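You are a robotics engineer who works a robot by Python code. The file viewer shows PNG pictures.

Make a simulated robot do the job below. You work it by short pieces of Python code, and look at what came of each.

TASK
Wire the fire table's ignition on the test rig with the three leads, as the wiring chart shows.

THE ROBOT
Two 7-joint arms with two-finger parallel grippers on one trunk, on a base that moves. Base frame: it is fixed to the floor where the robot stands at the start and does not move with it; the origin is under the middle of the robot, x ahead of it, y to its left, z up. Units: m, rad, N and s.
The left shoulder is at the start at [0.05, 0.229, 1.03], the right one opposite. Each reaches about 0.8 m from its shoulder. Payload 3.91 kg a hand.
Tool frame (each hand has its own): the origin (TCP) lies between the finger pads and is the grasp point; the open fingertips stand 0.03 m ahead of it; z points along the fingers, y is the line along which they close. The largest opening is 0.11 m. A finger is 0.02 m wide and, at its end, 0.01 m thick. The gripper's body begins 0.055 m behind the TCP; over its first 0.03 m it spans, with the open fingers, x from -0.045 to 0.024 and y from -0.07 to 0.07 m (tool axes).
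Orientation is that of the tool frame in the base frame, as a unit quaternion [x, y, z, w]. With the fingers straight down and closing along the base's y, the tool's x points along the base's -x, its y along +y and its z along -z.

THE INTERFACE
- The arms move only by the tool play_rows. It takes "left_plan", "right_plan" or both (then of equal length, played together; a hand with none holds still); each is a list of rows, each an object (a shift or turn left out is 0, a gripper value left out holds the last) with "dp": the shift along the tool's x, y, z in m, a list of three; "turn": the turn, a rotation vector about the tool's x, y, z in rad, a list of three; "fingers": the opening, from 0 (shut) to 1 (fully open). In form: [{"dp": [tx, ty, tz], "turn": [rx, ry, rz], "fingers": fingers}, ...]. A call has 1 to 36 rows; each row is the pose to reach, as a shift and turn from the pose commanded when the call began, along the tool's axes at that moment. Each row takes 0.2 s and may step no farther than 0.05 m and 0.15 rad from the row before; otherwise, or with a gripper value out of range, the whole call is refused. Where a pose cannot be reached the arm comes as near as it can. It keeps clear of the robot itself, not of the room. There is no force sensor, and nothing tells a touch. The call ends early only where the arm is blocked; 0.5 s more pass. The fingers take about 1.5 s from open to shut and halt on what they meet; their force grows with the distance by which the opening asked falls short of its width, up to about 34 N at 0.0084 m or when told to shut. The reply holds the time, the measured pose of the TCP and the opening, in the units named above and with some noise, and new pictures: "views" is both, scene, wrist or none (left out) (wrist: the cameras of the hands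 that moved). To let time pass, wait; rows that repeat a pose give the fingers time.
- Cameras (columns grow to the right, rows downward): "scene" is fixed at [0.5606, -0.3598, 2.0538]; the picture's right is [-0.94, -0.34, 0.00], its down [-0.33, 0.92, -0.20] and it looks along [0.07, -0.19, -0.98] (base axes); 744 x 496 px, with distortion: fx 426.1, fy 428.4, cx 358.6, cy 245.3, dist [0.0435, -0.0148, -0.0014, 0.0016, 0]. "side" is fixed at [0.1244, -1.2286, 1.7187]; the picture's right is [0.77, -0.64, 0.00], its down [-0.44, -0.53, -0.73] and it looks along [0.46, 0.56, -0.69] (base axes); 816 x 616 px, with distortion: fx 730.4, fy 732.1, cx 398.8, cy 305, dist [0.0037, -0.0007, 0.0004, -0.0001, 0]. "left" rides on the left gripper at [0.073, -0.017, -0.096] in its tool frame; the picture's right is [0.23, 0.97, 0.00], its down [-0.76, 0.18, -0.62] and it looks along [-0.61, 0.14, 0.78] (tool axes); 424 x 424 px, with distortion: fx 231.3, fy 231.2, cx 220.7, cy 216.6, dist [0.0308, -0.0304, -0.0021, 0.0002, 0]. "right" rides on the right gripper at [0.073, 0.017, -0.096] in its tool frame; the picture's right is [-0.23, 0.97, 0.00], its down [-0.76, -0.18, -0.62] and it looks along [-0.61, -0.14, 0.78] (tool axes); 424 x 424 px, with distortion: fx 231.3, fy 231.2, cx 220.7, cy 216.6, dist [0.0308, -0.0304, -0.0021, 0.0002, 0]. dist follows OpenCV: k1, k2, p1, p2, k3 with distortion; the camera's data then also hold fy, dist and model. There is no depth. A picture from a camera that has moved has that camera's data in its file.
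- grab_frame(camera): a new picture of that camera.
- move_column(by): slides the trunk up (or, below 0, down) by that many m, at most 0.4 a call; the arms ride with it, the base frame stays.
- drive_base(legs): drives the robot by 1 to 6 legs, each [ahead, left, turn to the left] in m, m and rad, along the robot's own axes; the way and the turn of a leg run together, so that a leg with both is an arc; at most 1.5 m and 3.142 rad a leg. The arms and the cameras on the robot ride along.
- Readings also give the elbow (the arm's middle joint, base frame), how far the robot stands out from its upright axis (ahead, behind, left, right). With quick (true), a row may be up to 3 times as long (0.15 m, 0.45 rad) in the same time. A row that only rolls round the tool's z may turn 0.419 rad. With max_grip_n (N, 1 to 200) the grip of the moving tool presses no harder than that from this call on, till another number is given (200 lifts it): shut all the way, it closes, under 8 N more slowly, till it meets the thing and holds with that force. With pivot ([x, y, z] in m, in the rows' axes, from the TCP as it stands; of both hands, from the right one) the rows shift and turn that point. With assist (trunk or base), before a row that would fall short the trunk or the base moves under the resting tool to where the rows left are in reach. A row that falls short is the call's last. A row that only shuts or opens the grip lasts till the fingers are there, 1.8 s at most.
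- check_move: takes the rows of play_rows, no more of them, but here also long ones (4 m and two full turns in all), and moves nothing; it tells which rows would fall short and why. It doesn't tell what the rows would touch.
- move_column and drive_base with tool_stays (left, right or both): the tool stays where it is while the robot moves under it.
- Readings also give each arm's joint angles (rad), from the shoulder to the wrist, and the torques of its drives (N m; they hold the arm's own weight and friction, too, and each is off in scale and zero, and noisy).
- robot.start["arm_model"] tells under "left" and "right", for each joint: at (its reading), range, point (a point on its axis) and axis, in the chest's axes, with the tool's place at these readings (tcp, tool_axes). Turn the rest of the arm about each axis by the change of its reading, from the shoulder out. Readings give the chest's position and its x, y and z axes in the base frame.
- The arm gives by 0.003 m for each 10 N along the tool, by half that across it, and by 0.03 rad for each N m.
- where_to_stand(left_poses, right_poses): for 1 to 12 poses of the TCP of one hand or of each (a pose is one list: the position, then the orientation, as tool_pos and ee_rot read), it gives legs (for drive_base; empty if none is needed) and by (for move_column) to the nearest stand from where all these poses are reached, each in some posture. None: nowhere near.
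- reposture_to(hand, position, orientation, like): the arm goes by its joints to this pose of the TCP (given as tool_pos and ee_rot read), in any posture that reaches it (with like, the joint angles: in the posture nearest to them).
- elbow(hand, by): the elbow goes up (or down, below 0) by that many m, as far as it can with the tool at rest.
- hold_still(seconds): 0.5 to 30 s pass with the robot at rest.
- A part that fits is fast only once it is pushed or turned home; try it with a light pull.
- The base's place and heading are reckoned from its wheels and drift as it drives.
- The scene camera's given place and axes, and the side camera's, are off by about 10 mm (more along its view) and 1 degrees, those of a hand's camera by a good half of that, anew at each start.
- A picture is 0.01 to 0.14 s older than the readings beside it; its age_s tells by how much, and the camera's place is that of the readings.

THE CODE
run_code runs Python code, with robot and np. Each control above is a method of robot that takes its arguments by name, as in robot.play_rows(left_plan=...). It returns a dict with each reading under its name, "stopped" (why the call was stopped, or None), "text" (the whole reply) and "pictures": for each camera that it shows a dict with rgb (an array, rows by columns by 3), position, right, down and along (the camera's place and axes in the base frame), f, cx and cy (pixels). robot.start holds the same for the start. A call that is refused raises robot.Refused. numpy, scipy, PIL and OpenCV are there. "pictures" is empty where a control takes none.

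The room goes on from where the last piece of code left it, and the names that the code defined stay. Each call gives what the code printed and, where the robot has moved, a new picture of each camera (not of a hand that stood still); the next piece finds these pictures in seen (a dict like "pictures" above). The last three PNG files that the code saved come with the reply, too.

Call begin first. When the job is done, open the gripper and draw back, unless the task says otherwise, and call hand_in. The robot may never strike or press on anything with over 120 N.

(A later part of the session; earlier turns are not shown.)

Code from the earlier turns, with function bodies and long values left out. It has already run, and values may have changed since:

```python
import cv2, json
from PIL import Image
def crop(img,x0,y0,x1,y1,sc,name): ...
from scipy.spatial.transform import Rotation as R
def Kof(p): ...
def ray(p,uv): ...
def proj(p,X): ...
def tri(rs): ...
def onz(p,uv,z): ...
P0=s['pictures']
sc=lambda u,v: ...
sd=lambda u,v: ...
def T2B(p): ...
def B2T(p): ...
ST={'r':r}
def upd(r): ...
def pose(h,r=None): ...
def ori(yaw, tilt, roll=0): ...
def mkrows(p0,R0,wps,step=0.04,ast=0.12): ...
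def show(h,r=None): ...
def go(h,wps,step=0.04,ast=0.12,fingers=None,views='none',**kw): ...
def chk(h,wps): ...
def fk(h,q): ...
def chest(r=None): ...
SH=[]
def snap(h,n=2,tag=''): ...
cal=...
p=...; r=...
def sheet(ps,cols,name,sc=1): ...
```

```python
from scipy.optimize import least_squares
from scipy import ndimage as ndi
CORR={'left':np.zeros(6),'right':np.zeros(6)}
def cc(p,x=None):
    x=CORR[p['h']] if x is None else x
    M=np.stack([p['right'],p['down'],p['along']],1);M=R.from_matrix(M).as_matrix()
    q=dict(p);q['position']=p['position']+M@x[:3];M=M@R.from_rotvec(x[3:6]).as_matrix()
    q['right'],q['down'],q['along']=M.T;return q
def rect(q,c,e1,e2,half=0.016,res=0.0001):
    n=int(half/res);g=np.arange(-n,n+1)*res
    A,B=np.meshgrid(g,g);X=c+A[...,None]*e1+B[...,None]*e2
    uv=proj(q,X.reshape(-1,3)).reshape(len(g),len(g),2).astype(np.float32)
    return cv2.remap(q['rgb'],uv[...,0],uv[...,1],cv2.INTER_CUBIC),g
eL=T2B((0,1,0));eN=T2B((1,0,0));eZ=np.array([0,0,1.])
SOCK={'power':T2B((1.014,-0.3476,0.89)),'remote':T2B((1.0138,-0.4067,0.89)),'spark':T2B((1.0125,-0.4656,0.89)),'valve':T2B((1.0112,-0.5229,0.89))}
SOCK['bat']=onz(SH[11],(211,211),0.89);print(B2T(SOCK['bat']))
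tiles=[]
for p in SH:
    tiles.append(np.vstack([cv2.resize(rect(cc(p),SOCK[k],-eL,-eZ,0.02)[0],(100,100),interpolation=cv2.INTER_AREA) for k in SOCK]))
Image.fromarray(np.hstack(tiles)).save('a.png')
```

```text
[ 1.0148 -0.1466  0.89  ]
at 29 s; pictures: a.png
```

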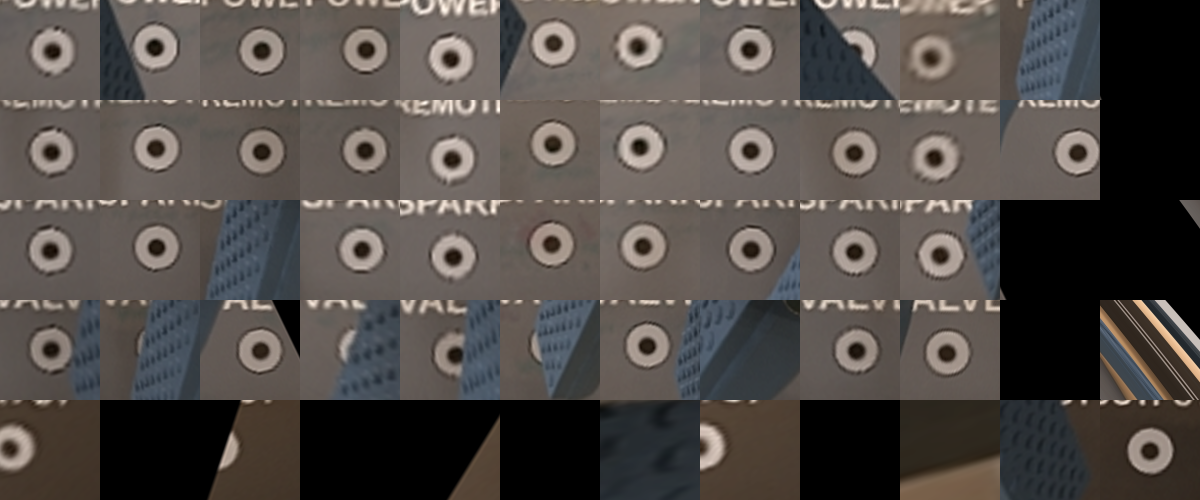

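```python
def findsock(p,c,half=0.028,ro=0.0085,ri=0.0033):
    q=cc(p);res=0.0002
    im,g=rect(q,c,-eL,-eZ,half,res);gr=im.astype(np.float32)[...,2]*0.5+im.astype(np.float32).mean(2)*0.5
    n=int(0.0105/res);t=np.arange(-n,n+1)*res;A,B=np.meshgrid(t,t);rr=np.hypot(A,B)
    T=np.where(rr<ri,0.1,np.where(rr<ro,1,0.4)).astype(np.float32);T=cv2.GaussianBlur(T,(0,0),2)
    m=cv2.matchTemplate(gr,T,cv2.TM_CCOEFF_NORMED);i,j=np.unravel_index(np.argmax(m),m.shape)
    if not(0<i<m.shape[0]-1 and 0<j<m.shape[1]-1): return None,0,None
    di=0.5*(m[i-1,j]-m[i+1,j])/(m[i-1,j]-2*m[i,j]+m[i+1,j]+1e-12);dj=0.5*(m[i,j-1]-m[i,j+1])/(m[i,j-1]-2*m[i,j]+m[i,j+1]+1e-12)
    X=c-eL*(g[j+n]+dj*res)-eZ*(g[i+n]+di*res)
    return proj(q,X)[0],m[i,j],X
def sockobs(shots,names,thr=0.85):
    ob=[]
    for i,p in enumerate(shots):
        for k in names:
            uv,sc_,X=findsock(p,SOCK[k])
            if sc_>thr: ob.append((i,k,uv,sc_))
    return ob
ob=sockobs(SH,list(SOCK));print([(i,k,round(float(s_),2)) for i,k,u,s_ in ob])
names=list(SOCK)
def res(x):
    out=[]
    Q=[cc(p,x[:6]) for p in SH]
    for i,k,uv,_ in ob:
        j=names.index(k);out+=list(proj(Q[i],x[6+3*j:9+3*j])[0]-uv)
    out+=list(x[:3]/0.006*0.3)+list(x[3:6]/0.01*0.3)
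    out+=list((x[-3:]-SOCK['bat'])*10)
    return np.array(out)
x0=np.concatenate([np.zeros(6)]+[SOCK[k] for k in names])
f=least_squares(res,x0,x_scale=0.01);print(f.x[:6],np.std(f.fun[:-9]))
for j,k in enumerate(names):print(k,B2T(f.x[6+3*j:9+3*j]))
print(np.sqrt(np.diag(np.linalg.inv(f.jac.T@f.jac)))[:12]*np.std(f.fun[:-9]))
for (i,k,uv,_),e in zip(ob,f.fun[:-9].reshape(-1,2)):print(i,k,e)
```

```text
[(0, 'power', 0.94), (0, 'remote', 0.94), (0, 'spark', 0.94), (0, 'valve', 0.92), (0, 'bat', 0.94), (1, 'power', 0.93), (1, 'remote', 0.94), (1, 'spark', 0.95), (2, 'power', 0.94), (2, 'remote', 0.94), (2, 'valve', 0.93), (3, 'power', 0.94), (3, 'remote', 0.94), (3, 'spark', 0.94), (4, 'power', 0.93), (4, 'remote', 0.93), (4, 'spark', 0.93), (5, 'power', 0.95), (5, 'remote', 0.94), (5, 'spark', 0.94), (6, 'power', 0.92), (6, 'remote', 0.94), (6, 'spark', 0.95), (6, 'valve', 0.94), (7, 'power', 0.94), (7, 'remote', 0.95), (7, 'spark', 0.93), (8, 'remote', 0.94), (8, 'spark', 0.95), (8, 'valve', 0.93), (9, 'power', 0.92), (9, 'remote', 0.92), (9, 'spark', 0.94), (9, 'valve', 0.93), (10, 'remote', 0.93), (11, 'bat', 0.94)]
[ 0.0009  0.0042  0.0017  0.0068 -0.0093 -0.008 ] 0.44514551471132374
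power [ 1.0069 -0.3547  0.8969]
remote [ 1.0063 -0.4111  0.8975]
spark [ 1.0067 -0.4671  0.8974]
valve [ 1.0074 -0.5229  0.8969]
bat [ 1.0075 -0.148   0.897 ]
[0.0008 0.0009 0.0005 0.0028 0.0029 0.0016 0.0005 0.0004 0.0006 0.0004 0.0004 0.0006]
0 power [-0.0235 -0.3397]
0 remote [-0.1081 -0.4034]
0 spark [-0.2107 -0.3952]
0 valve [ 0.1014 -0.3301]
0 bat [-0.0041  0.0987]
1 power [ 1.2621 -0.4474]
1 remote [ 1.3281 -0.3196]
1 spark [ 1.4239 -0.3418]
2 power [-0.3074  0.4716]
2 remote [-0.9377  0.5598]
2 valve [-0.1681  0.4281]
3 power [-0.1055  0.6175]
3 remote [-0.4301  0.7798]
3 spark [-0.201   0.8155]
4 power [0.2949 0.0777]
4 remote [ 0.2669 -0.0957]
4 spark [ 0.2701 -0.118 ]
5 power [-0.1888 -0.2557]
5 remote [-0.292   0.0542]
5 spark [-0.2712  0.0542]
6 power [-0.3425 -0.3354]
6 remote [-0.1476 -0.1931]
6 spark [-0.3567 -0.3891]
6 valve [-0.148  -0.6729]
7 power [-0.4761  0.0456]
7 remote [-0.3257  0.065 ]
7 spark [-0.3106  0.0086]
8 remote [-0.3849  0.319 ]
8 spark [-0.5114  0.3032]
8 valve [0.0496 0.4539]
9 power [-0.2048 -0.1075]
9 remote [0.0388 0.1076]
9 spark [-0.0034  0.0386]
9 valve [0.1507 0.1275]
10 remote [ 0.8215 -0.7976]
11 bat [ 0.0037 -0.0614]
at 29 s; pictures: none, as the robot has not moved
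```

```python
CORR['left']=f.x[:6].copy()
for j,k in enumerate(names):SOCK[k]=f.x[6+3*j:9+3*j].copy()
def tableh(shots,cT,half=0.025,zs=np.arange(0.835,0.862,0.0005)):
    sc_=[]
    for z in zs:
        ims=[]
        for p in shots:
            im=rect(cc(p),T2B((cT[0],cT[1],z)),eL,eN,half,0.0005)[0].astype(np.float32).mean(2)
            im=cv2.GaussianBlur(im,(0,0),1.5)-cv2.GaussianBlur(im,(0,0),8);ims.append((im/im.std()).ravel())
        C=np.corrcoef(ims);sc_.append((C.sum()-len(ims))/(len(ims)**2-len(ims)))
    i=np.argmax(sc_);return zs[i],sc_[i]
print(tableh([SH[i] for i in(0,1,2,3,4,5,7,8)],(0.962,-0.40),0.02))
print(tableh([SH[i] for i in(0,1,4,5,6,8,9)],(0.962,-0.48),0.02))
crop(P0['scene']['rgb'],290,0,370,50,10,'b.png')
go('left',[(T2B((0.88,-0.40,1.02)),ori(10,30))])
go('left',[(T2B((0.86,-0.60,1.03)),ori(-15,55))]);a=snap('left',tag='warn');show('left')
go('left',[(T2B((0.82,-0.62,0.95)),ori(50,20))]);b=snap('left',tag='cross');show('left')
go('left',[(T2B((0.80,-0.47,0.94)),ori(90,20))]);upd(robot.hold_still(seconds=0.5));c_=snap('left',tag='red');show('left')
sheet([a['rgb'][::-1,::-1],b['rgb'][::-1,::-1]],2,'a.png',1.6)
```

```text
(np.float64(0.8464999999999987), np.float64(0.7788687196633621))
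(np.float64(0.8469999999999986), np.float64(0.801866199710203))
left T [ 0.8603 -0.5987  1.0297] z [ 0.7919 -0.2149 -0.5715] -x [ 0.5535 -0.1427  0.8205] w 0.11 q [2.155, -0.089, -1.808, 1.546, -1.965, 1.164, -1.56] elb [ 0.6706 -0.2681  1.197 ] t 32.8
OFF 0.026984509241999022 0.3505991471675402 t: 35.0
left_tool_pos: [0.6229, -0.8232, 0.9734]
left_ee_rot: [-0.143, 0.956, -0.001, 0.256]
left_gripper_width: 0.11
left_joint angles: [1.89, -0.407, -1.583, 0.97, -1.756, 1.74, -1.223]
left_joint torques: [12.91, 3.1, 4.09, -1.7, -0.49, -0.03, 0.02]
left_elbow: [0.5438, -0.538, 1.1178]
left hand out of reach, approached as far as the arm can: row 9 (row 9: joint 2 at its end (1 is at the should
left T [ 0.8311 -0.6124  0.9734] z [ 0.4494  0.2075 -0.8689] -x [0.7161 0.4979 0.4892] w 0.11 q [1.89, -0.407, -1.583, 0.97, -1.756, 1.74, -1.223] elb [ 0.6742 -0.3614  1.1178] t 35.0
left T [ 0.7991 -0.4701  0.9401] z [-0.0046  0.3427 -0.9394] -x [0.0011 0.9394 0.3427] w 0.11 q [1.997, -0.054, -1.836, 1.304, -1.18, 1.763, -0.302] elb [ 0.6961 -0.2535  1.1516] t 37.7
at 38 s; pictures: scene, left, side, b.png, a.png
```

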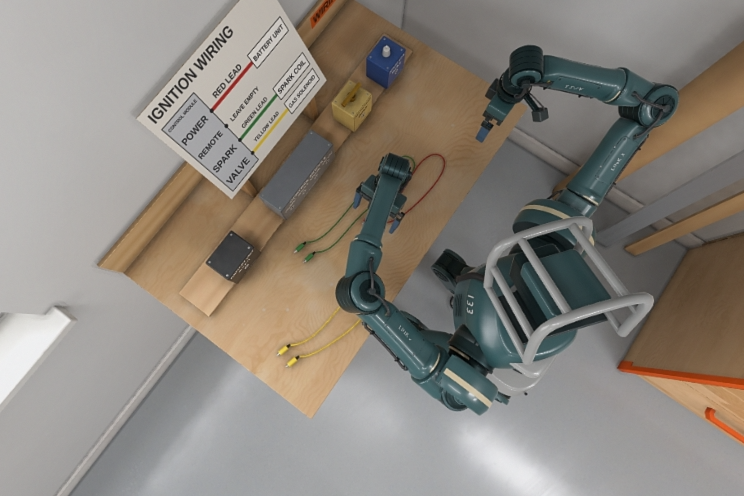

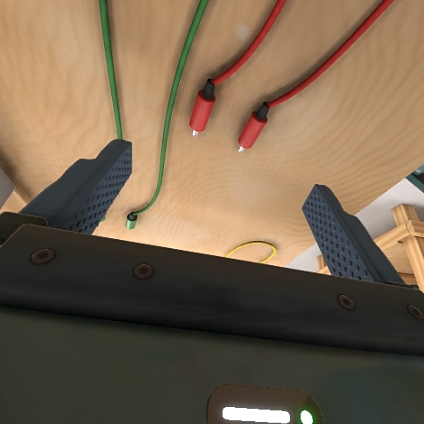

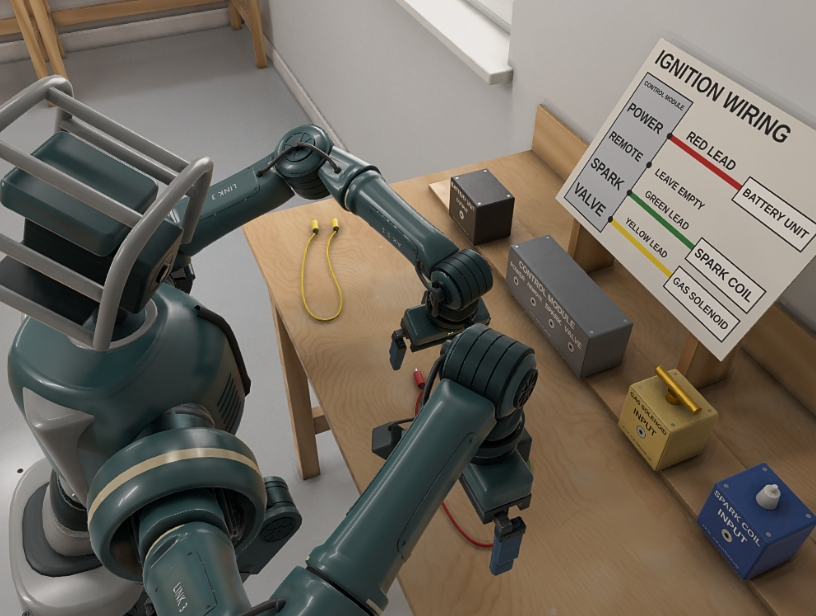

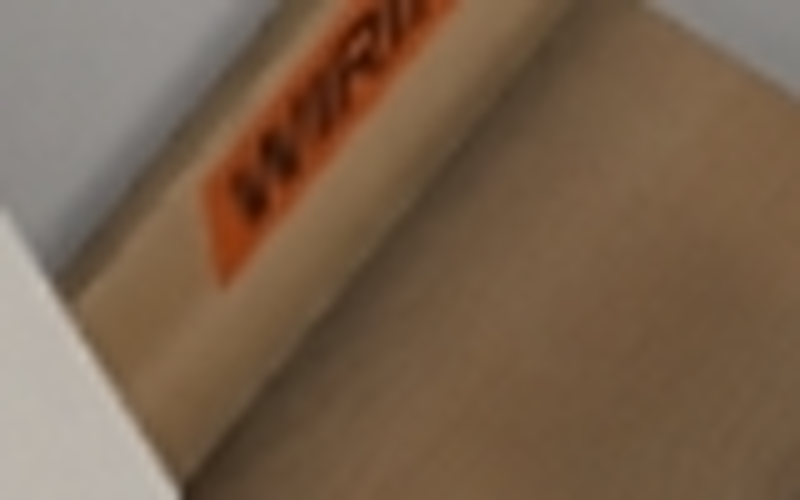

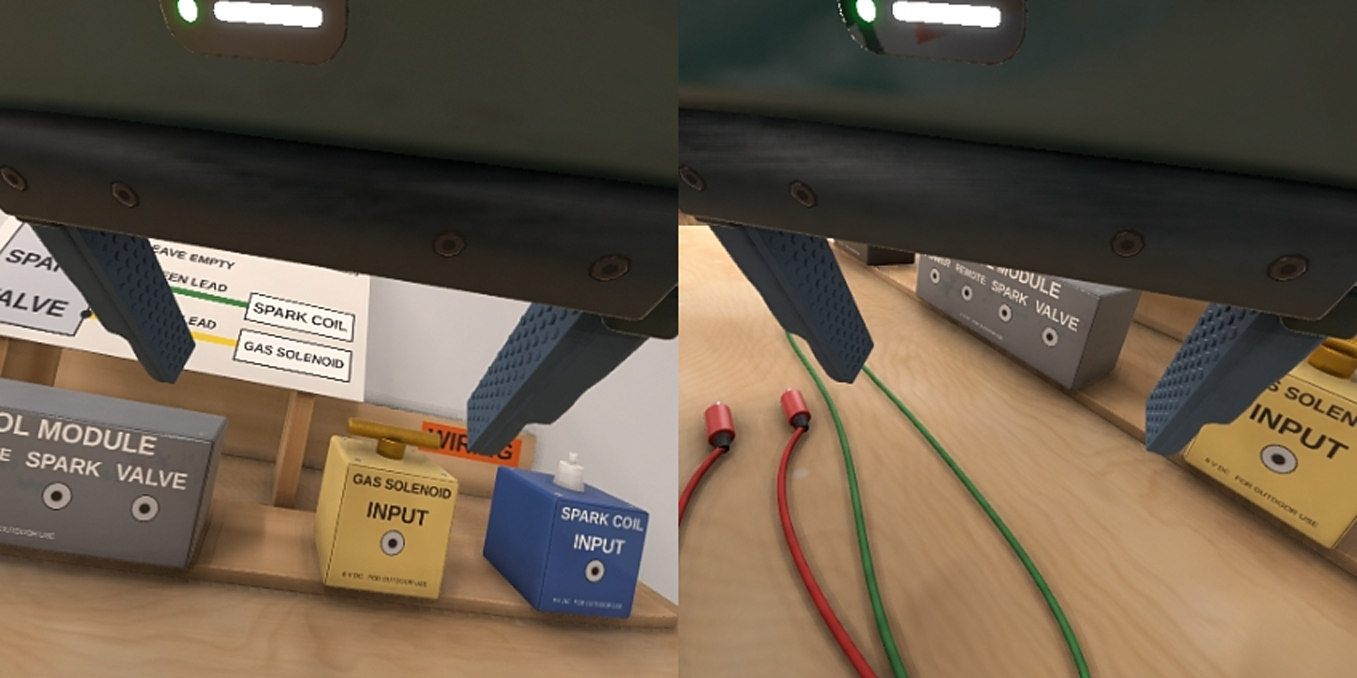

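```python
ZT=0.8467
RS=[c_]
for p,o,fg in [((0.80,-0.515,0.91),(90,20),1),((0.79,-0.50,0.915),(50,20),1),((0.77,-0.46,0.925),(10,15),1),((0.80,-0.46,0.925),(10,10),1),((0.80,-0.49,0.93),(115,10),1)]:
    go('left',[(T2B(p),ori(*o))]);upd(robot.hold_still(seconds=0.5));RS.append(snap('left',tag='red'));show('left')
sheet([p['rgb'][:260] for p in RS],3,'a.png',1.2)
```

```text
left T [ 0.7998 -0.5162  0.9119] z [ 0.0059  0.3443 -0.9388] -x [-0.0036  0.9389  0.3443] w 0.11 q [1.929, -0.206, -1.855, 1.152, -1.206, 1.742, -0.295] elb [ 0.6934 -0.3024  1.1284] t 39.1
left T [ 0.7911 -0.4999  0.9138] z [ 0.2191  0.2626 -0.9397] -x [0.6088 0.7159 0.342 ] w 0.11 q [1.974, -0.063, -1.817, 1.485, -1.386, 1.6, -0.794] elb [ 0.6972 -0.2608  1.1471] t 41.3
left T [ 0.7695 -0.4597  0.924 ] z [ 0.2525  0.0445 -0.9666] -x [0.95   0.1782 0.2564] w 0.11 q [1.962, 0.222, -1.724, 1.826, -1.473, 1.464, -1.37] elb [ 0.6975 -0.1714  1.1437] t 43.4
left T [ 0.8004 -0.462   0.9245] z [ 0.174   0.0262 -0.9844] -x [0.9703 0.1663 0.1759] w 0.11 q [1.915, 0.215, -1.712, 1.667, -1.419, 1.48, -1.539] elb [ 0.7022 -0.1724  1.1339] t 44.5
left T [ 0.7993 -0.4899  0.9306] z [-0.0777  0.1618 -0.9838] -x [-0.4138  0.8925  0.1795] w 0.11 q [1.984, -0.016, -1.845, 1.299, -1.073, 1.613, 0.093] elb [ 0.6972 -0.2437  1.1476] t 48.5
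at 48 s; pictures: scene, left, side, a.png
```

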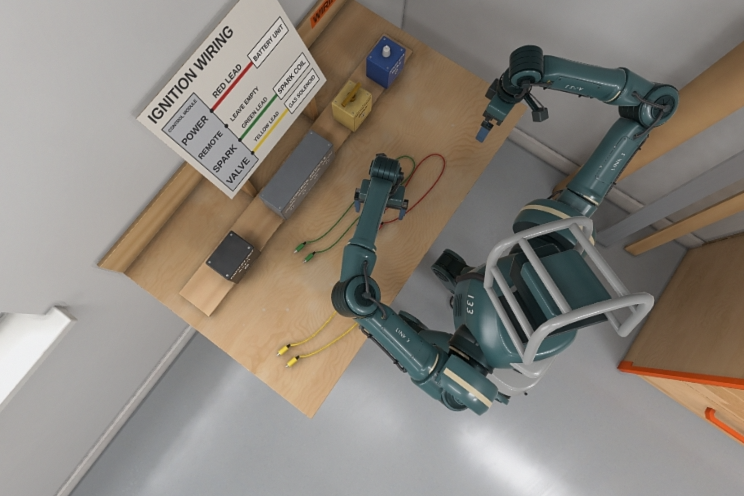

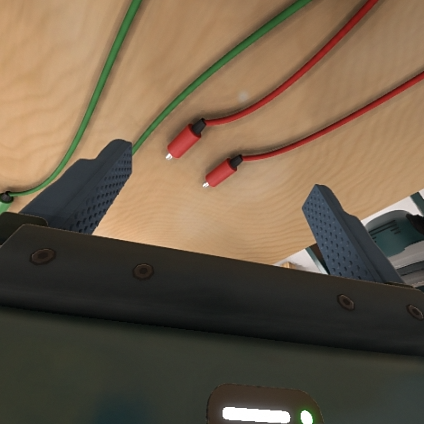

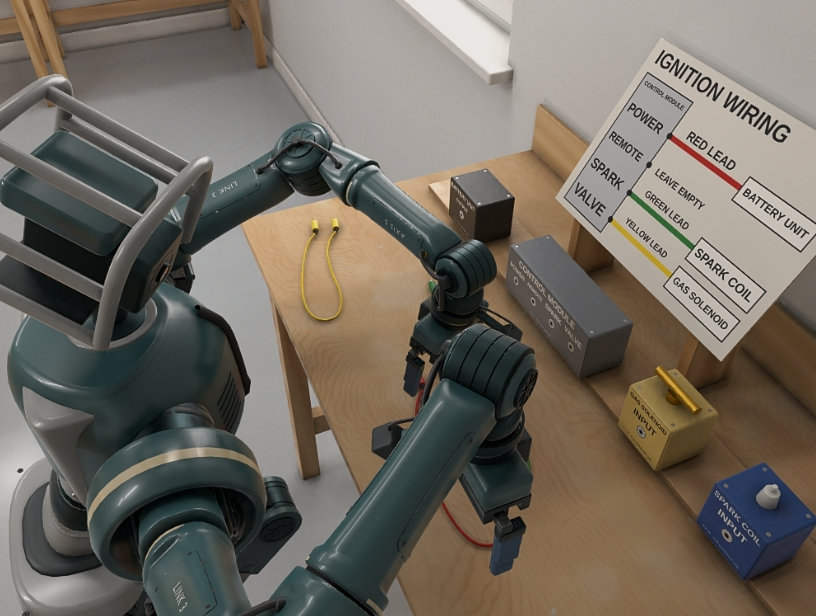

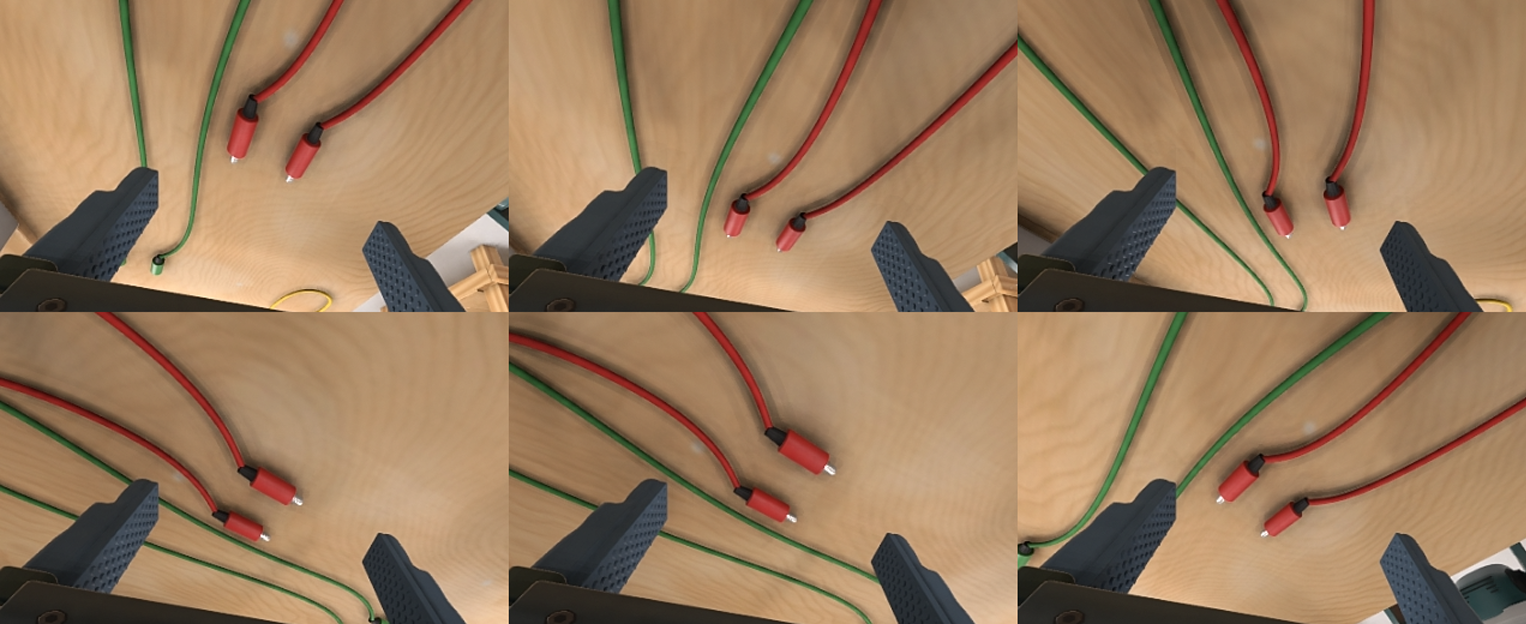

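```python
def topview(p,cT,z,half=0.05,res=0.00015):
    im,g=rect(cc(p),T2B((cT[0],cT[1],z)),-eL,-eN,half,res);im=im.copy()
    for k in np.arange(-half,half+1e-6,0.01):
        i=int(round((k+half)/res));i=min(i,len(g)-1)
        im[i,::6]=(0,0,255);im[::6,i]=(0,0,255)
    return im
sheet([topview(RS[i],(0.81,-0.47),ZT+0.008) for i in(0,3,4,5)],2,'a.png')
crop(RS[4]['rgb'],170,80,300,190,8,'b.png')
```

```text
at 48 s; pictures: a.png, b.png
```

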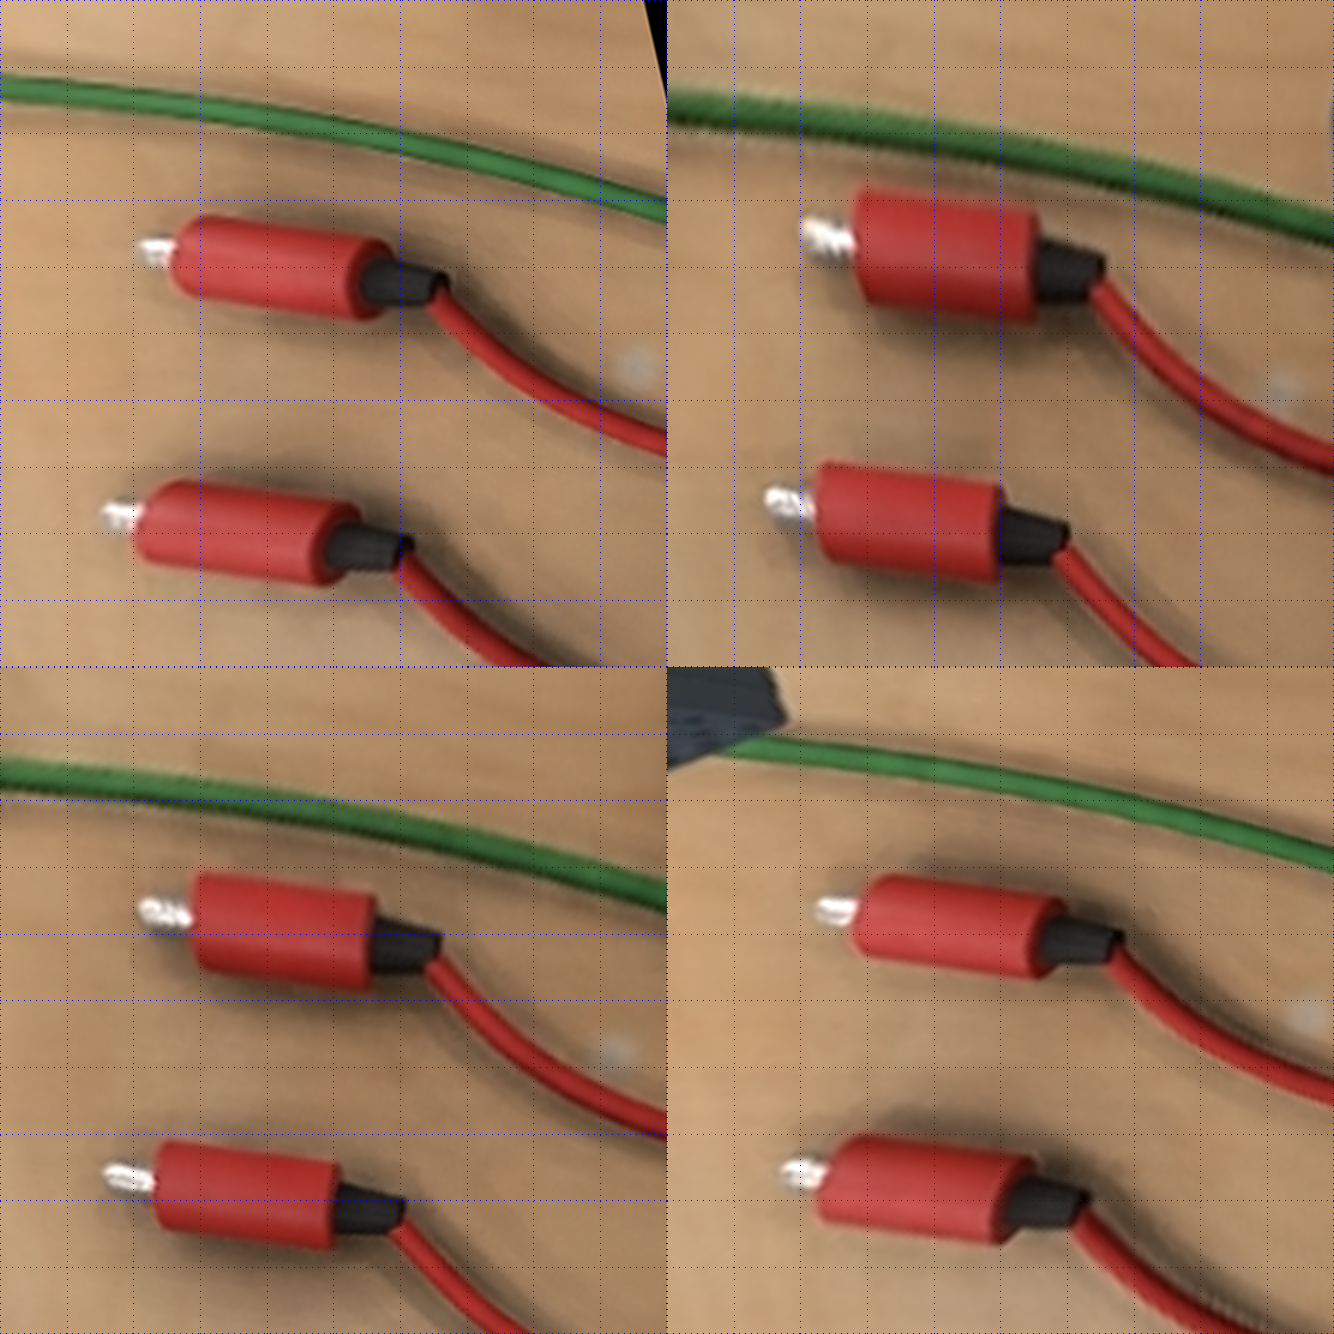

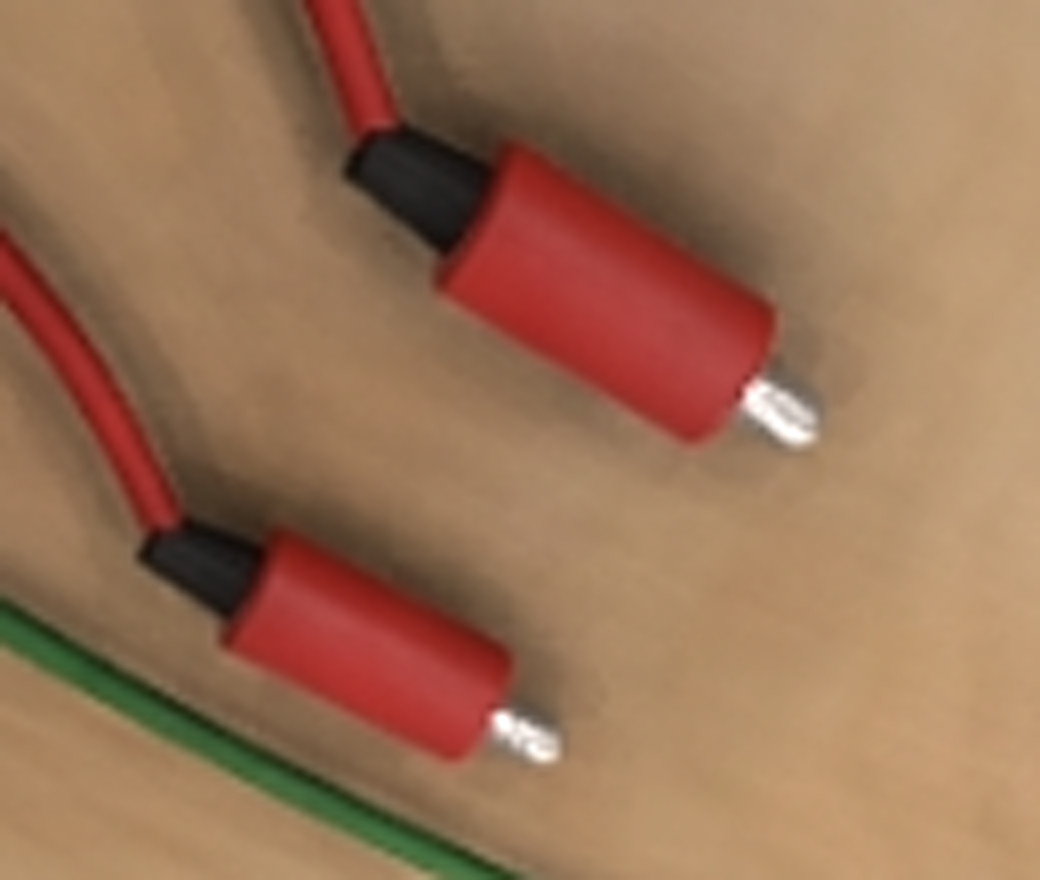

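```python
for c,uv in[('right',(55,113)),('right',(272,118)),('left',(193,103)),('scene',(563,197)),('scene',(600,238)),('scene',(630,250)),('scene',(520,140)),('scene',(690,250)),('scene',(620,367))]:
    print(c,uv,B2T(onz(P0[c],uv,0)))
for uv in[(311,417),(527,106)]: print('top',B2T(onz(P0['scene'],uv,0.84)))
print(B2T(ST['r']['robot x, y, heading'][:2]+[0]))
for p in (a,b):
    print([B2T(onz(cc(p),uv,0.897)) for uv in ([(423-392/1.6,423-543/1.6),(423-595/1.6,423-571/1.6)] if p is a else [(423-(1279-678)/1.6,423-458/1.6)])])
im=seen['scene']['rgb'].copy()
cx,cy,hd=ST['r']['robot x, y, heading']
for z,col in((0,(255,0,0)),(0.5,(0,255,0))):
    for t in np.linspace(0,6.28,60):
        u,v=proj(P0['scene'],[cx+0.295*np.cos(t),cy+0.295*np.sin(t),z])[0];cv2.circle(im,(int(u),int(v)),1,col,-1)
crop(im,350,150,700,460,3,'a.png')
crop(P0['side']['rgb'],440,430,540,520,8,'b.png')
```

```text
right (55, 113) [ 0.6919 -1.0263  0.    ]
right (272, 118) [0.6527 0.0168 0.    ]
left (193, 103) [0.6622 0.0385 0.    ]
scene (563, 197) [ 0.2178 -1.3254  0.    ]
scene (600, 238) [-0.0327 -1.2515  0.    ]
scene (630, 250) [-0.1763 -1.2839  0.    ]
scene (520, 140) [ 0.5514 -1.457   0.    ]
scene (690, 250) [-0.4015 -1.45    0.    ]
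scene (620, 367) [-0.4062 -0.7796  0.    ]
top [0.6133 0.0646 0.84  ]
top [ 0.6304 -1.0432  0.84  ]
[ 0.3606 -0.4475  0.    ]
[array([ 1.0084, -0.6997,  0.897 ]), array([ 1.0074, -0.8692,  0.897 ])]
[array([ 1.0106, -0.7016,  0.897 ])]
at 48 s; pictures: a.png, b.png
```

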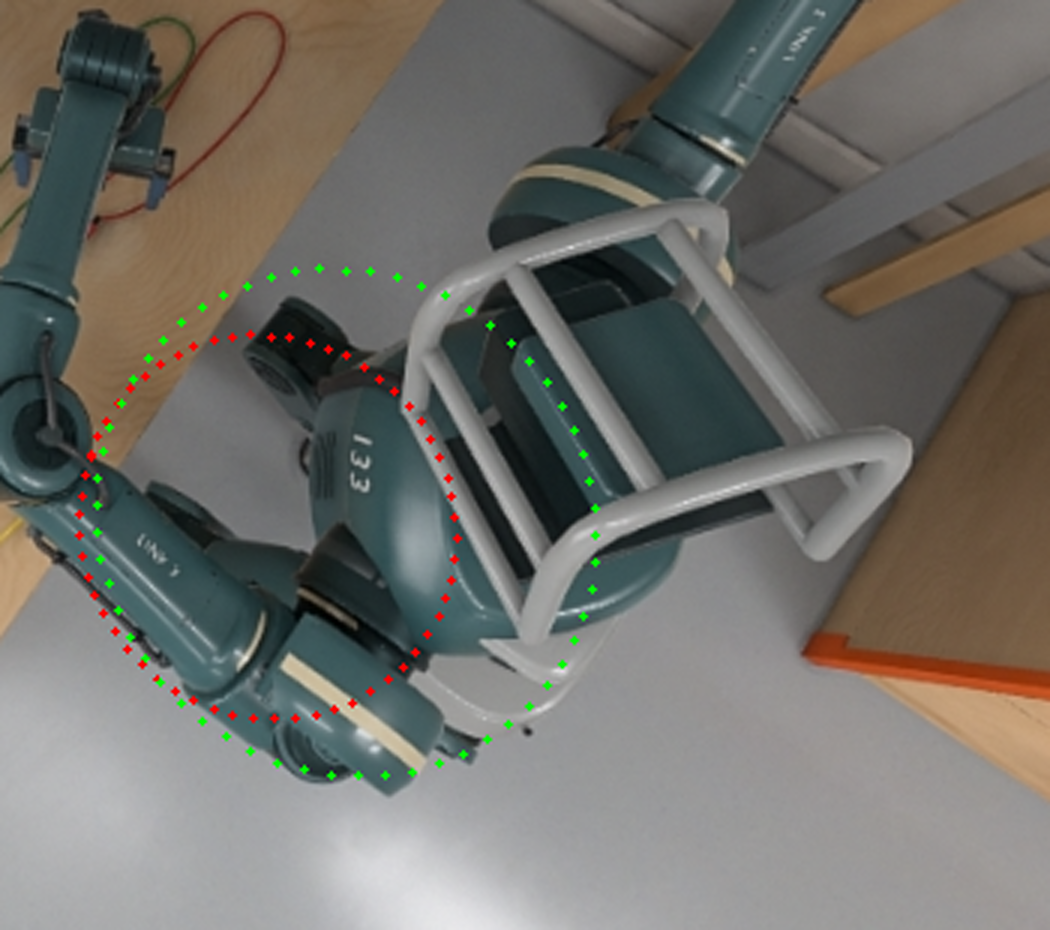

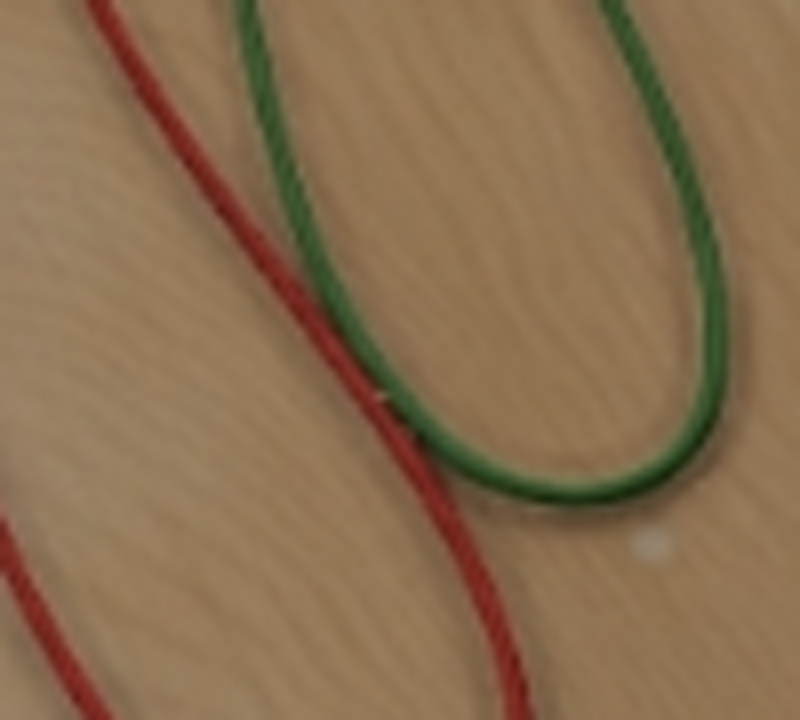

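```python
from scipy.spatial import ConvexHull
PL={'L':0.0265,'r':0.0063,'pin':0.008}
def colscore(rgb,col):
    im=rgb.astype(np.float32);r_,g_,b_=im[...,0],im[...,1],im[...,2];S=r_+g_+b_+15
    if col=='red': return ((r_-g_)/S-0.27)*5
    if col=='green': return ((g_-np.maximum(r_,b_))/S-0.035)*6
    if col=='yellow': return ((g_-b_)/S-0.22)*6
def circ(c,d,r_,n=24):
    e1=np.cross(d,[0.1,0.2,1]);e1/=np.linalg.norm(e1);e2=np.cross(d,e1);t=np.arange(n)*2*np.pi/n
    return c+r_*(np.outer(np.cos(t),e1)+np.outer(np.sin(t),e2))
def hull(q,c,d,a,b,ra,rb):
    uv=proj(q,np.vstack([circ(c+a*d,d,ra),circ(c+b*d,d,rb)]));return uv[ConvexHull(uv).vertices]
def sdist(H,P):
    E=np.roll(H,-1,0)-H;N=np.stack([E[:,1],-E[:,0]],1);N/=np.linalg.norm(N,axis=1)[:,None]+1e-12
    return ((P[:,None]-H[None])*N[None]).sum(2).max(1)
def edges(p,col,uv,rad=45):
    u0,v0=max(0,int(uv[0])-rad),max(0,int(uv[1])-rad);S=colscore(p['rgb'][v0:int(uv[1])+rad,u0:int(uv[0])+rad],col)
    S=cv2.resize(S,None,fx=4,fy=4,interpolation=cv2.INTER_LINEAR)
    cs,_=cv2.findContours((S>0).astype(np.uint8),cv2.RETR_LIST,cv2.CHAIN_APPROX_NONE)
    if not cs: return np.zeros((0,2))
    P=np.vstack([c[::3,0] for c in cs]).astype(float);P=(P+.5)/4-.5+[u0,v0]
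    return P[(P>1).all(1)&(P<422).all(1)]
def pdir(yaw,pit=0): return T2B((np.cos(yaw)*np.cos(pit),np.sin(yaw)*np.cos(pit),np.sin(pit)))
def fitplug(shots,col,cT,yaw,free=(0,1,3),x_init=None):
    x=np.array([cT[0],cT[1],ZT+PL['r'],yaw,0,PL['L'],PL['r']]) if x_init is None else x_init.copy()
    Q=[cc(p) for p in shots];free=list(free)
    E=[edges(p,col,proj(q,T2B(x[:3]))[0]) for p,q in zip(shots,Q)]
    for thr in(7,4,2.5,1.5):
        c,d=T2B(x[:3]),pdir(x[3],x[4]);S=[]
        for q,e in zip(Q,E):
            L=x[5];k=(abs(sdist(hull(q,c,d,-L/2,L/2,x[6],x[6]),e))<thr)&(sdist(hull(q,c,d,-L/2-0.011,-L/2,0.003,0.0042),e)>1.5)&(sdist(hull(q,c,d,L/2,L/2+0.008,0.002,0.002),e)>1)
            S.append(e[k])
        def rs(y):
            z=x.copy();z[free]=y;c,d=T2B(z[:3]),pdir(z[3],z[4])
            return np.concatenate([sdist(hull(q,c,d,-z[5]/2,z[5]/2,z[6],z[6]),e) for q,e in zip(Q,S) if len(e)])
        f=least_squares(rs,x[free],loss='soft_l1',f_scale=0.5,x_scale=np.array([.001,.001,.001,.05,.05,.001,.001])[free],diff_step=1e-5);x[free]=f.x
    return x,np.std(f.fun),[len(e) for e in S]
def overlay(p,c,d,sc_=6,rad=40,extra=(),ctr=None,draw=True):
    q=cc(p);uv=proj(q,c)[0] if ctr is None else ctr;u0,v0=int(uv[0])-rad,int(uv[1])-rad
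    im=np.pad(p['rgb'],((200,200),(200,200),(0,0)))[v0+200:v0+200+2*rad,u0+200:u0+200+2*rad];im=cv2.resize(im,None,fx=sc_,fy=sc_,interpolation=cv2.INTER_CUBIC)
    L=PL['L']
    if draw:
      for H,col in[(hull(q,c,d,-L/2,L/2,PL['r'],PL['r']),(255,255,255)),(hull(q,c,d,L/2,L/2+PL['pin'],0.002,0.0015),(0,0,255)),(hull(q,c,d,-L/2-0.01,-L/2,0.0028,0.004),(0,255,255))]+[(proj(q,X),(255,0,255)) for X in extra]:
        cv2.polylines(im,[((H-[u0,v0]+.5)*sc_-.5).round().astype(np.int32)],True,col,1)
    return im
x1=fitplug(RS,'red',(0.8295,-0.463),np.radians(83),free=(0,1,2,3,4,5,6));print(x1)
x2=fitplug(RS,'red',(0.789,-0.458),np.radians(83),free=(0,1,2,3,4,5,6));print(x2)
sheet([overlay(p,T2B(x1[0][:3]),pdir(*x1[0][3:5])) for p in RS],3,'a.png')
print([B2T(onz(cc(SH[i]),uv,ZT+0.0063)) for i,uv in((0,(363,152)),(0,(400,123)),(10,(211,83)),(10,(235,20)))])
```

```text
(array([ 0.82  , -0.4641,  0.8549,  1.4467,  0.0128,  0.0271, -0.0058]), np.float64(0.717151716461493), [88, 63, 59, 83, 91, 52])
(array([ 0.7873, -0.43  ,  0.8567,  1.4298,  0.0213,  0.1868,  0.0035]), np.float64(0.6908195071028741), [63, 70, 62, 63, 64, 28])
[array([ 0.9325, -0.2776,  0.853 ]), array([ 0.8915, -0.2698,  0.853 ]), array([ 0.9301, -0.2774,  0.853 ]), array([ 0.8916, -0.2706,  0.853 ])]
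at 48 s; pictures: a.png
```

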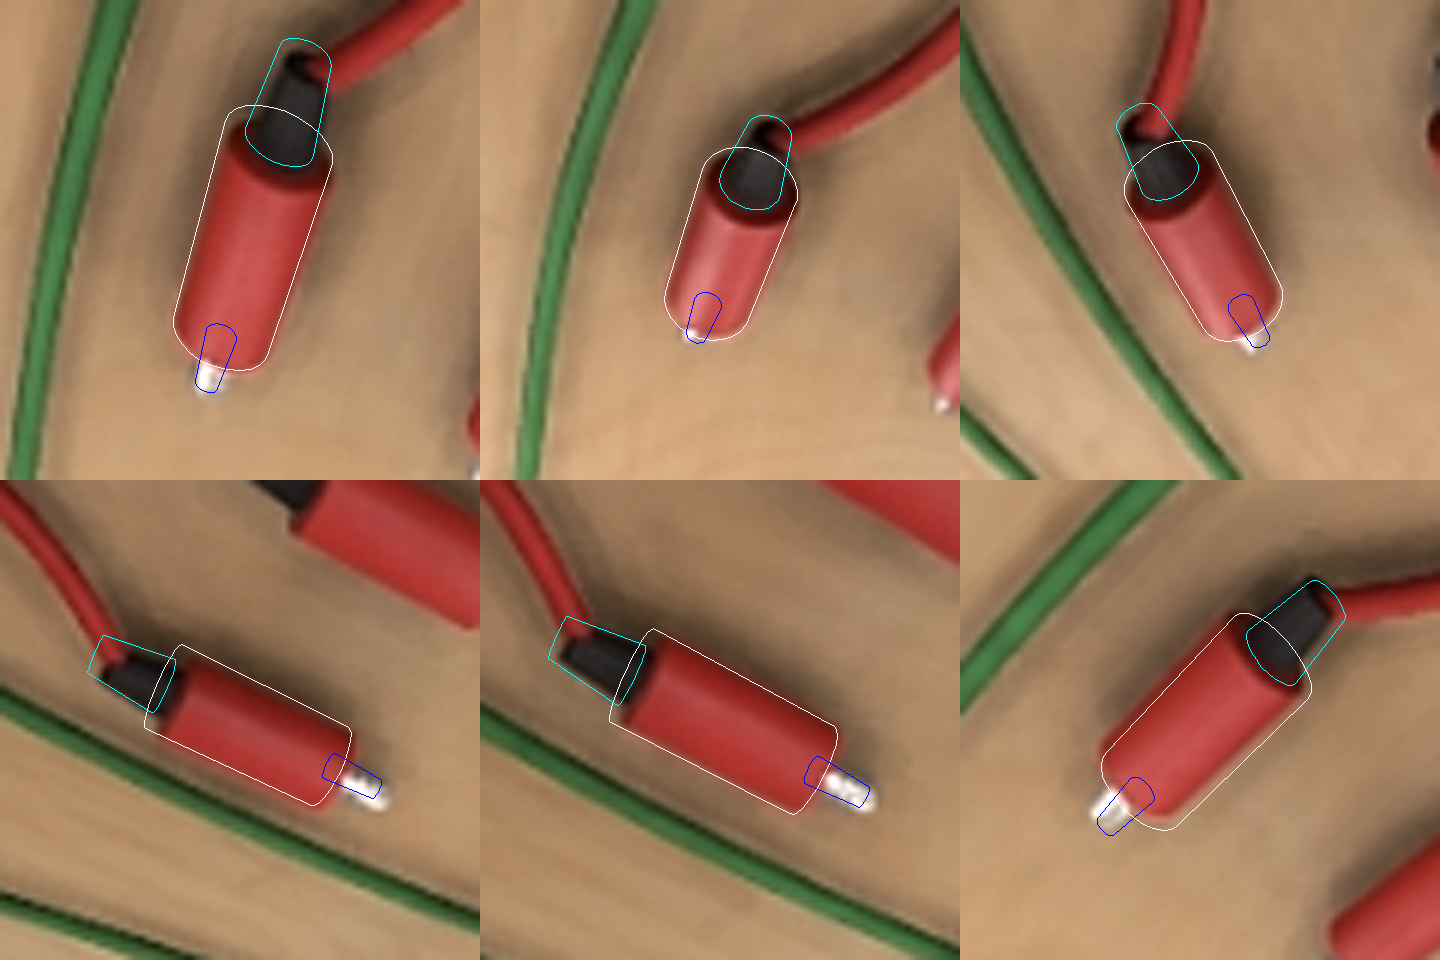

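```python
for c0 in[(0.820,-0.463),(0.780,-0.457)]:
    xx=fitplug(RS,'red',c0,np.radians(83));print(xx)
    xx=fitplug(RS,'red',c0,0,free=(0,1,2,3,4,5,6),x_init=xx[0]);print(xx)
    for p in RS: print('   ',fitplug([p],'red',c0,0,free=(0,1,3,5,6),x_init=xx[0])[0])
sheet([overlay(p,T2B(xx[0][:3]),pdir(*xx[0][3:5])) for p in RS],3,'a.png')
```

```text
(array([ 0.8207, -0.4635,  0.853 ,  1.428 ,  0.    ,  0.0265,  0.0063]), np.float64(0.8347362480718178), [70, 41, 55, 36, 91, 78])
(array([ 0.8142, -0.5123,  0.8534,  1.4459,  0.0234,  0.1243,  0.0059]), np.float64(0.7433564856165119), [115, 85, 73, 97, 104, 72])
    [ 0.852  -0.5104  0.8534  0.9332  0.0234  0.1268  0.0422]
    [ 0.7946 -0.5503  0.8534  1.2518  0.0234  0.1756  0.0034]
    [ 0.7924 -0.5336  0.8534  1.1034  0.0234  0.1853  0.0082]
    [ 0.7812 -0.5425  0.8534  0.9806  0.0234  0.1961  0.0054]
    [ 1.0071 -0.3656  0.8534  1.0028  0.0234  0.506   0.0864]
    [ 0.7953 -0.5584  0.8534  1.2762  0.0234  0.1807  0.0035]
(array([ 0.7814, -0.4578,  0.853 ,  1.4393,  0.    ,  0.0265,  0.0063]), np.float64(0.7524191199276605), [31, 34, 76, 83, 103, 68])
(array([ 0.7728, -0.5188,  0.852 ,  1.4333,  0.024 ,  0.1499,  0.0058]), np.float64(0.7344419878973715), [51, 74, 91, 95, 91, 86])
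Traceback (most recent call last):
  File "code15", line 5, in <module>
    for p in RS: print('   ',fitplug([p],'red',c0,0,free=(0,1,3,5,6),x_init=xx[0])[0])
                             ~~~~~~~^^^^^^^^^^^^^^^^^^^^^^^^^^^^^^^^^^^^^^^^^^^^^^
  File "code14", line 37, in fitplug
    f=least_squares(rs,x[free],loss='soft_l1',f_scale=0.5,x_scale=np.array([.001,.001,.001,.05,.05,.001,.001])[free],diff_step=1e-5);x[free]=f.x
  File "code14", line 36, in rs
    return np.concatenate([sdist(hull(q,c,d,-z[5]/2,z[5]/2,z[6],z[6]),e) for q,e in zip(Q,S) if len(e)])
           ~~~~~~~~~~~~~~^^^^^^^^^^^^^^^^^^^^^^^^^^^^^^^^^^^^^^^^^^^^^^^^^^^^^^^^^^^^^^^^^^^^^^^^^^^^^^^
ValueError: need at least one array to concatenate
at 48 s; pictures: none, as the robot has not moved
```

```python
PL.update(L=0.026,r=0.0061,pin=0.008)
tiles=[]
for c0 in[(0.8207,-0.4635),(0.7814,-0.4578)]:
    for p in RS:
        x,e,n_=fitplug([p],'red',c0,1.435);print(x[:4],round(e,2),n_)
        tiles.append(overlay(p,T2B(x[:3]),pdir(*x[3:5]),5,32))
sheet(tiles,4,'a.png')
```

```text
[ 0.8198 -0.4624  0.8528  1.4279] 0.19 [102]
[ 0.8196 -0.4639  0.8528  1.4356] 0.34 [69]
[ 0.8214 -0.4645  0.8528  1.4126] 0.43 [52]
[ 0.8228 -0.4624  0.8528  1.4436] 0.15 [81]
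[ 0.8211 -0.463   0.8528  1.435 ] 0.17 [89]
[ 0.8207 -0.4642  0.8528  1.4268] 0.23 [80]
[ 0.7796 -0.4573  0.8528  1.4301] 0.17 [89]
[ 0.7797 -0.4584  0.8528  1.4202] 0.49 [51]
[ 0.7817 -0.4575  0.8528  1.4344] 0.3 [76]
[ 0.7825 -0.4568  0.8528  1.4373] 0.22 [93]
[ 0.7813 -0.4574  0.8528  1.4391] 0.26 [105]
[ 0.781  -0.4593  0.8528  1.4352] 0.16 [72]
at 48 s; pictures: a.png
```

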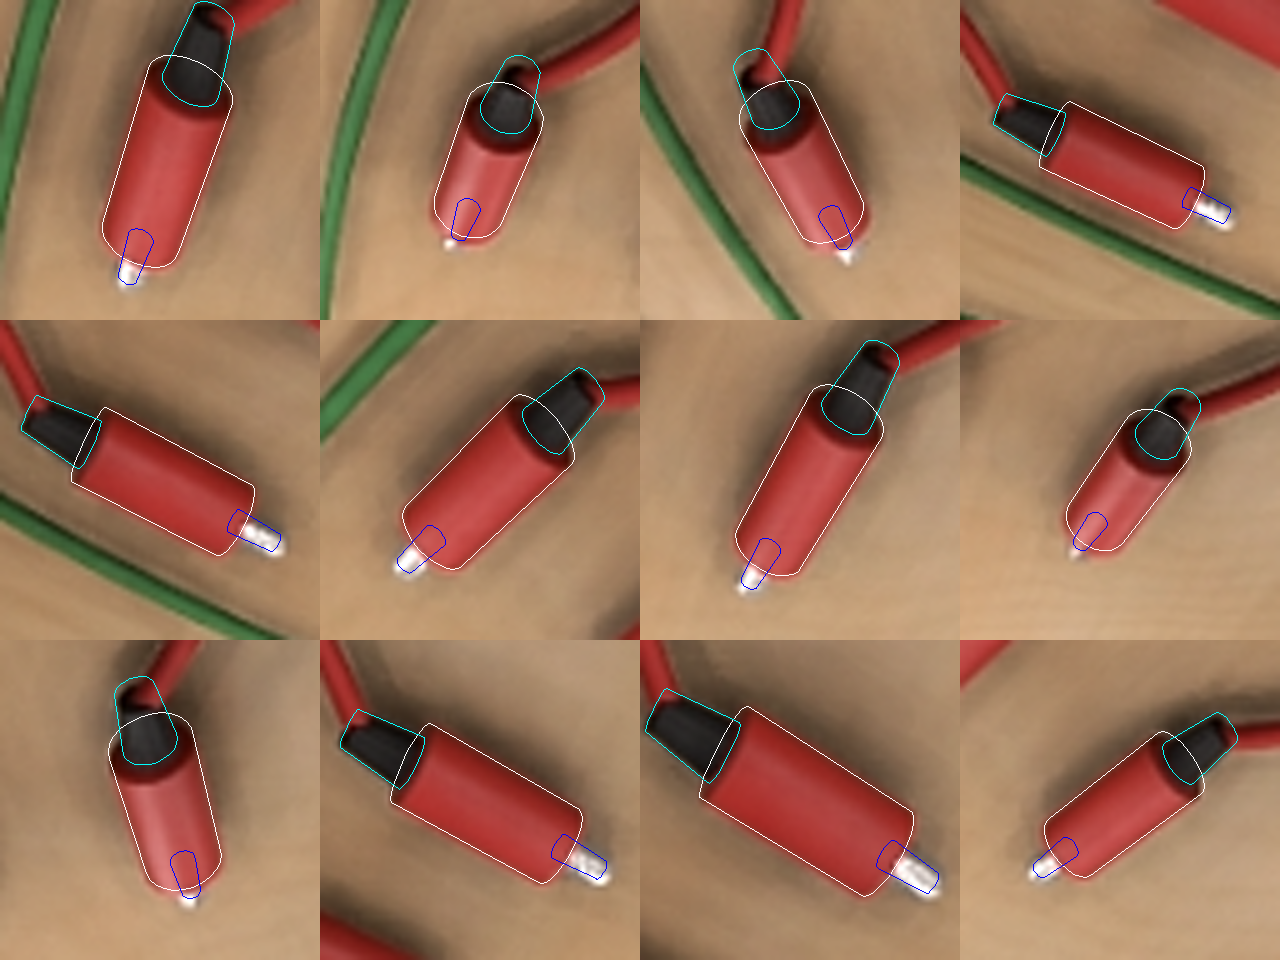

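```python
PL.update(L=0.026,r=0.0064,pin=0.009)
TILT=12;AL=0.007;DZ=0.0262
def grasp_pose(x,up=0,back=0):
    d=pdir(x[3]);return T2B((x[0],x[1],ZT+PL['r']+DZ+up))-d*(AL+back),ori(np.degrees(x[3]),TILT)
def look(h='left',tag=''):
    upd(robot.hold_still(seconds=0.5));return snap(h,tag=tag)
def tool_from_cam(p):
    # tool pose implied by the (less noisy) camera record
    M=R.from_matrix(np.stack([p['right'],p['down'],p['along']],1)).as_matrix()
    Rm=M@MOUNT[p['h']][1].T;return p['position']-Rm@MOUNT[p['h']][0],Rm
ps=[];Ms=[]
for p in SH:
    tp,tR=pose('left',p['r']);ps.append(tR.T@(p['position']-tp));Ms.append(tR.T@np.stack([p['right'],p['down'],p['along']],1))
MOUNT={'left':(np.mean(ps,0),R.from_matrix(np.array(Ms)).mean().as_matrix())};print(MOUNT,np.std(ps,0))
def pads(p,w):
    tp,tR=tool_from_cam(p)
    return [tp+np.array([[-.01,s*w/2,-0.01],[-.01,s*w/2,.03],[.01,s*w/2,.03],[.01,s*w/2,-0.01]])@tR.T for s in(-1,1)]
g1=np.array([0.931,-0.2775,0,np.radians(85)])
go('left',[(T2B((0.90,-0.33,0.96)),ori(88,TILT))],fingers=0.03/0.11)
go('left',[grasp_pose(g1,0.035,0.01)]);p=look();show('left')
x,e,n_=fitplug([p],'green',g1[:2],g1[3]);print(x,e,n_);g1=x
sheet([overlay(p,T2B(x[:3]),pdir(x[3]),6,70,pads(p,ST['r']['left_gripper_width']))],1,'a.png')
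```

```text
{'left': (array([ 0.0729, -0.0176, -0.0948]), array([[ 0.2273, -0.7615, -0.607 ],
       [ 0.9738,  0.1775,  0.1419],
       [-0.0004, -0.6234,  0.7819]]))} [0.0006 0.0009 0.001 ]
left T [ 0.9315 -0.2948  0.913 ] z [ 0.0167  0.2095 -0.9777] -x [0.082  0.9742 0.2102] w 0.0303 q [1.895, 0.318, -1.925, 1.15, -1.349, 1.614, -0.887] elb [ 0.7011 -0.1417  1.1211] t 51.2
[ 0.9282 -0.2814  0.8531  1.3767  0.      0.026   0.0064] 0.23738780604447193 [91]
at 51 s; pictures: scene, left, side, a.png
```

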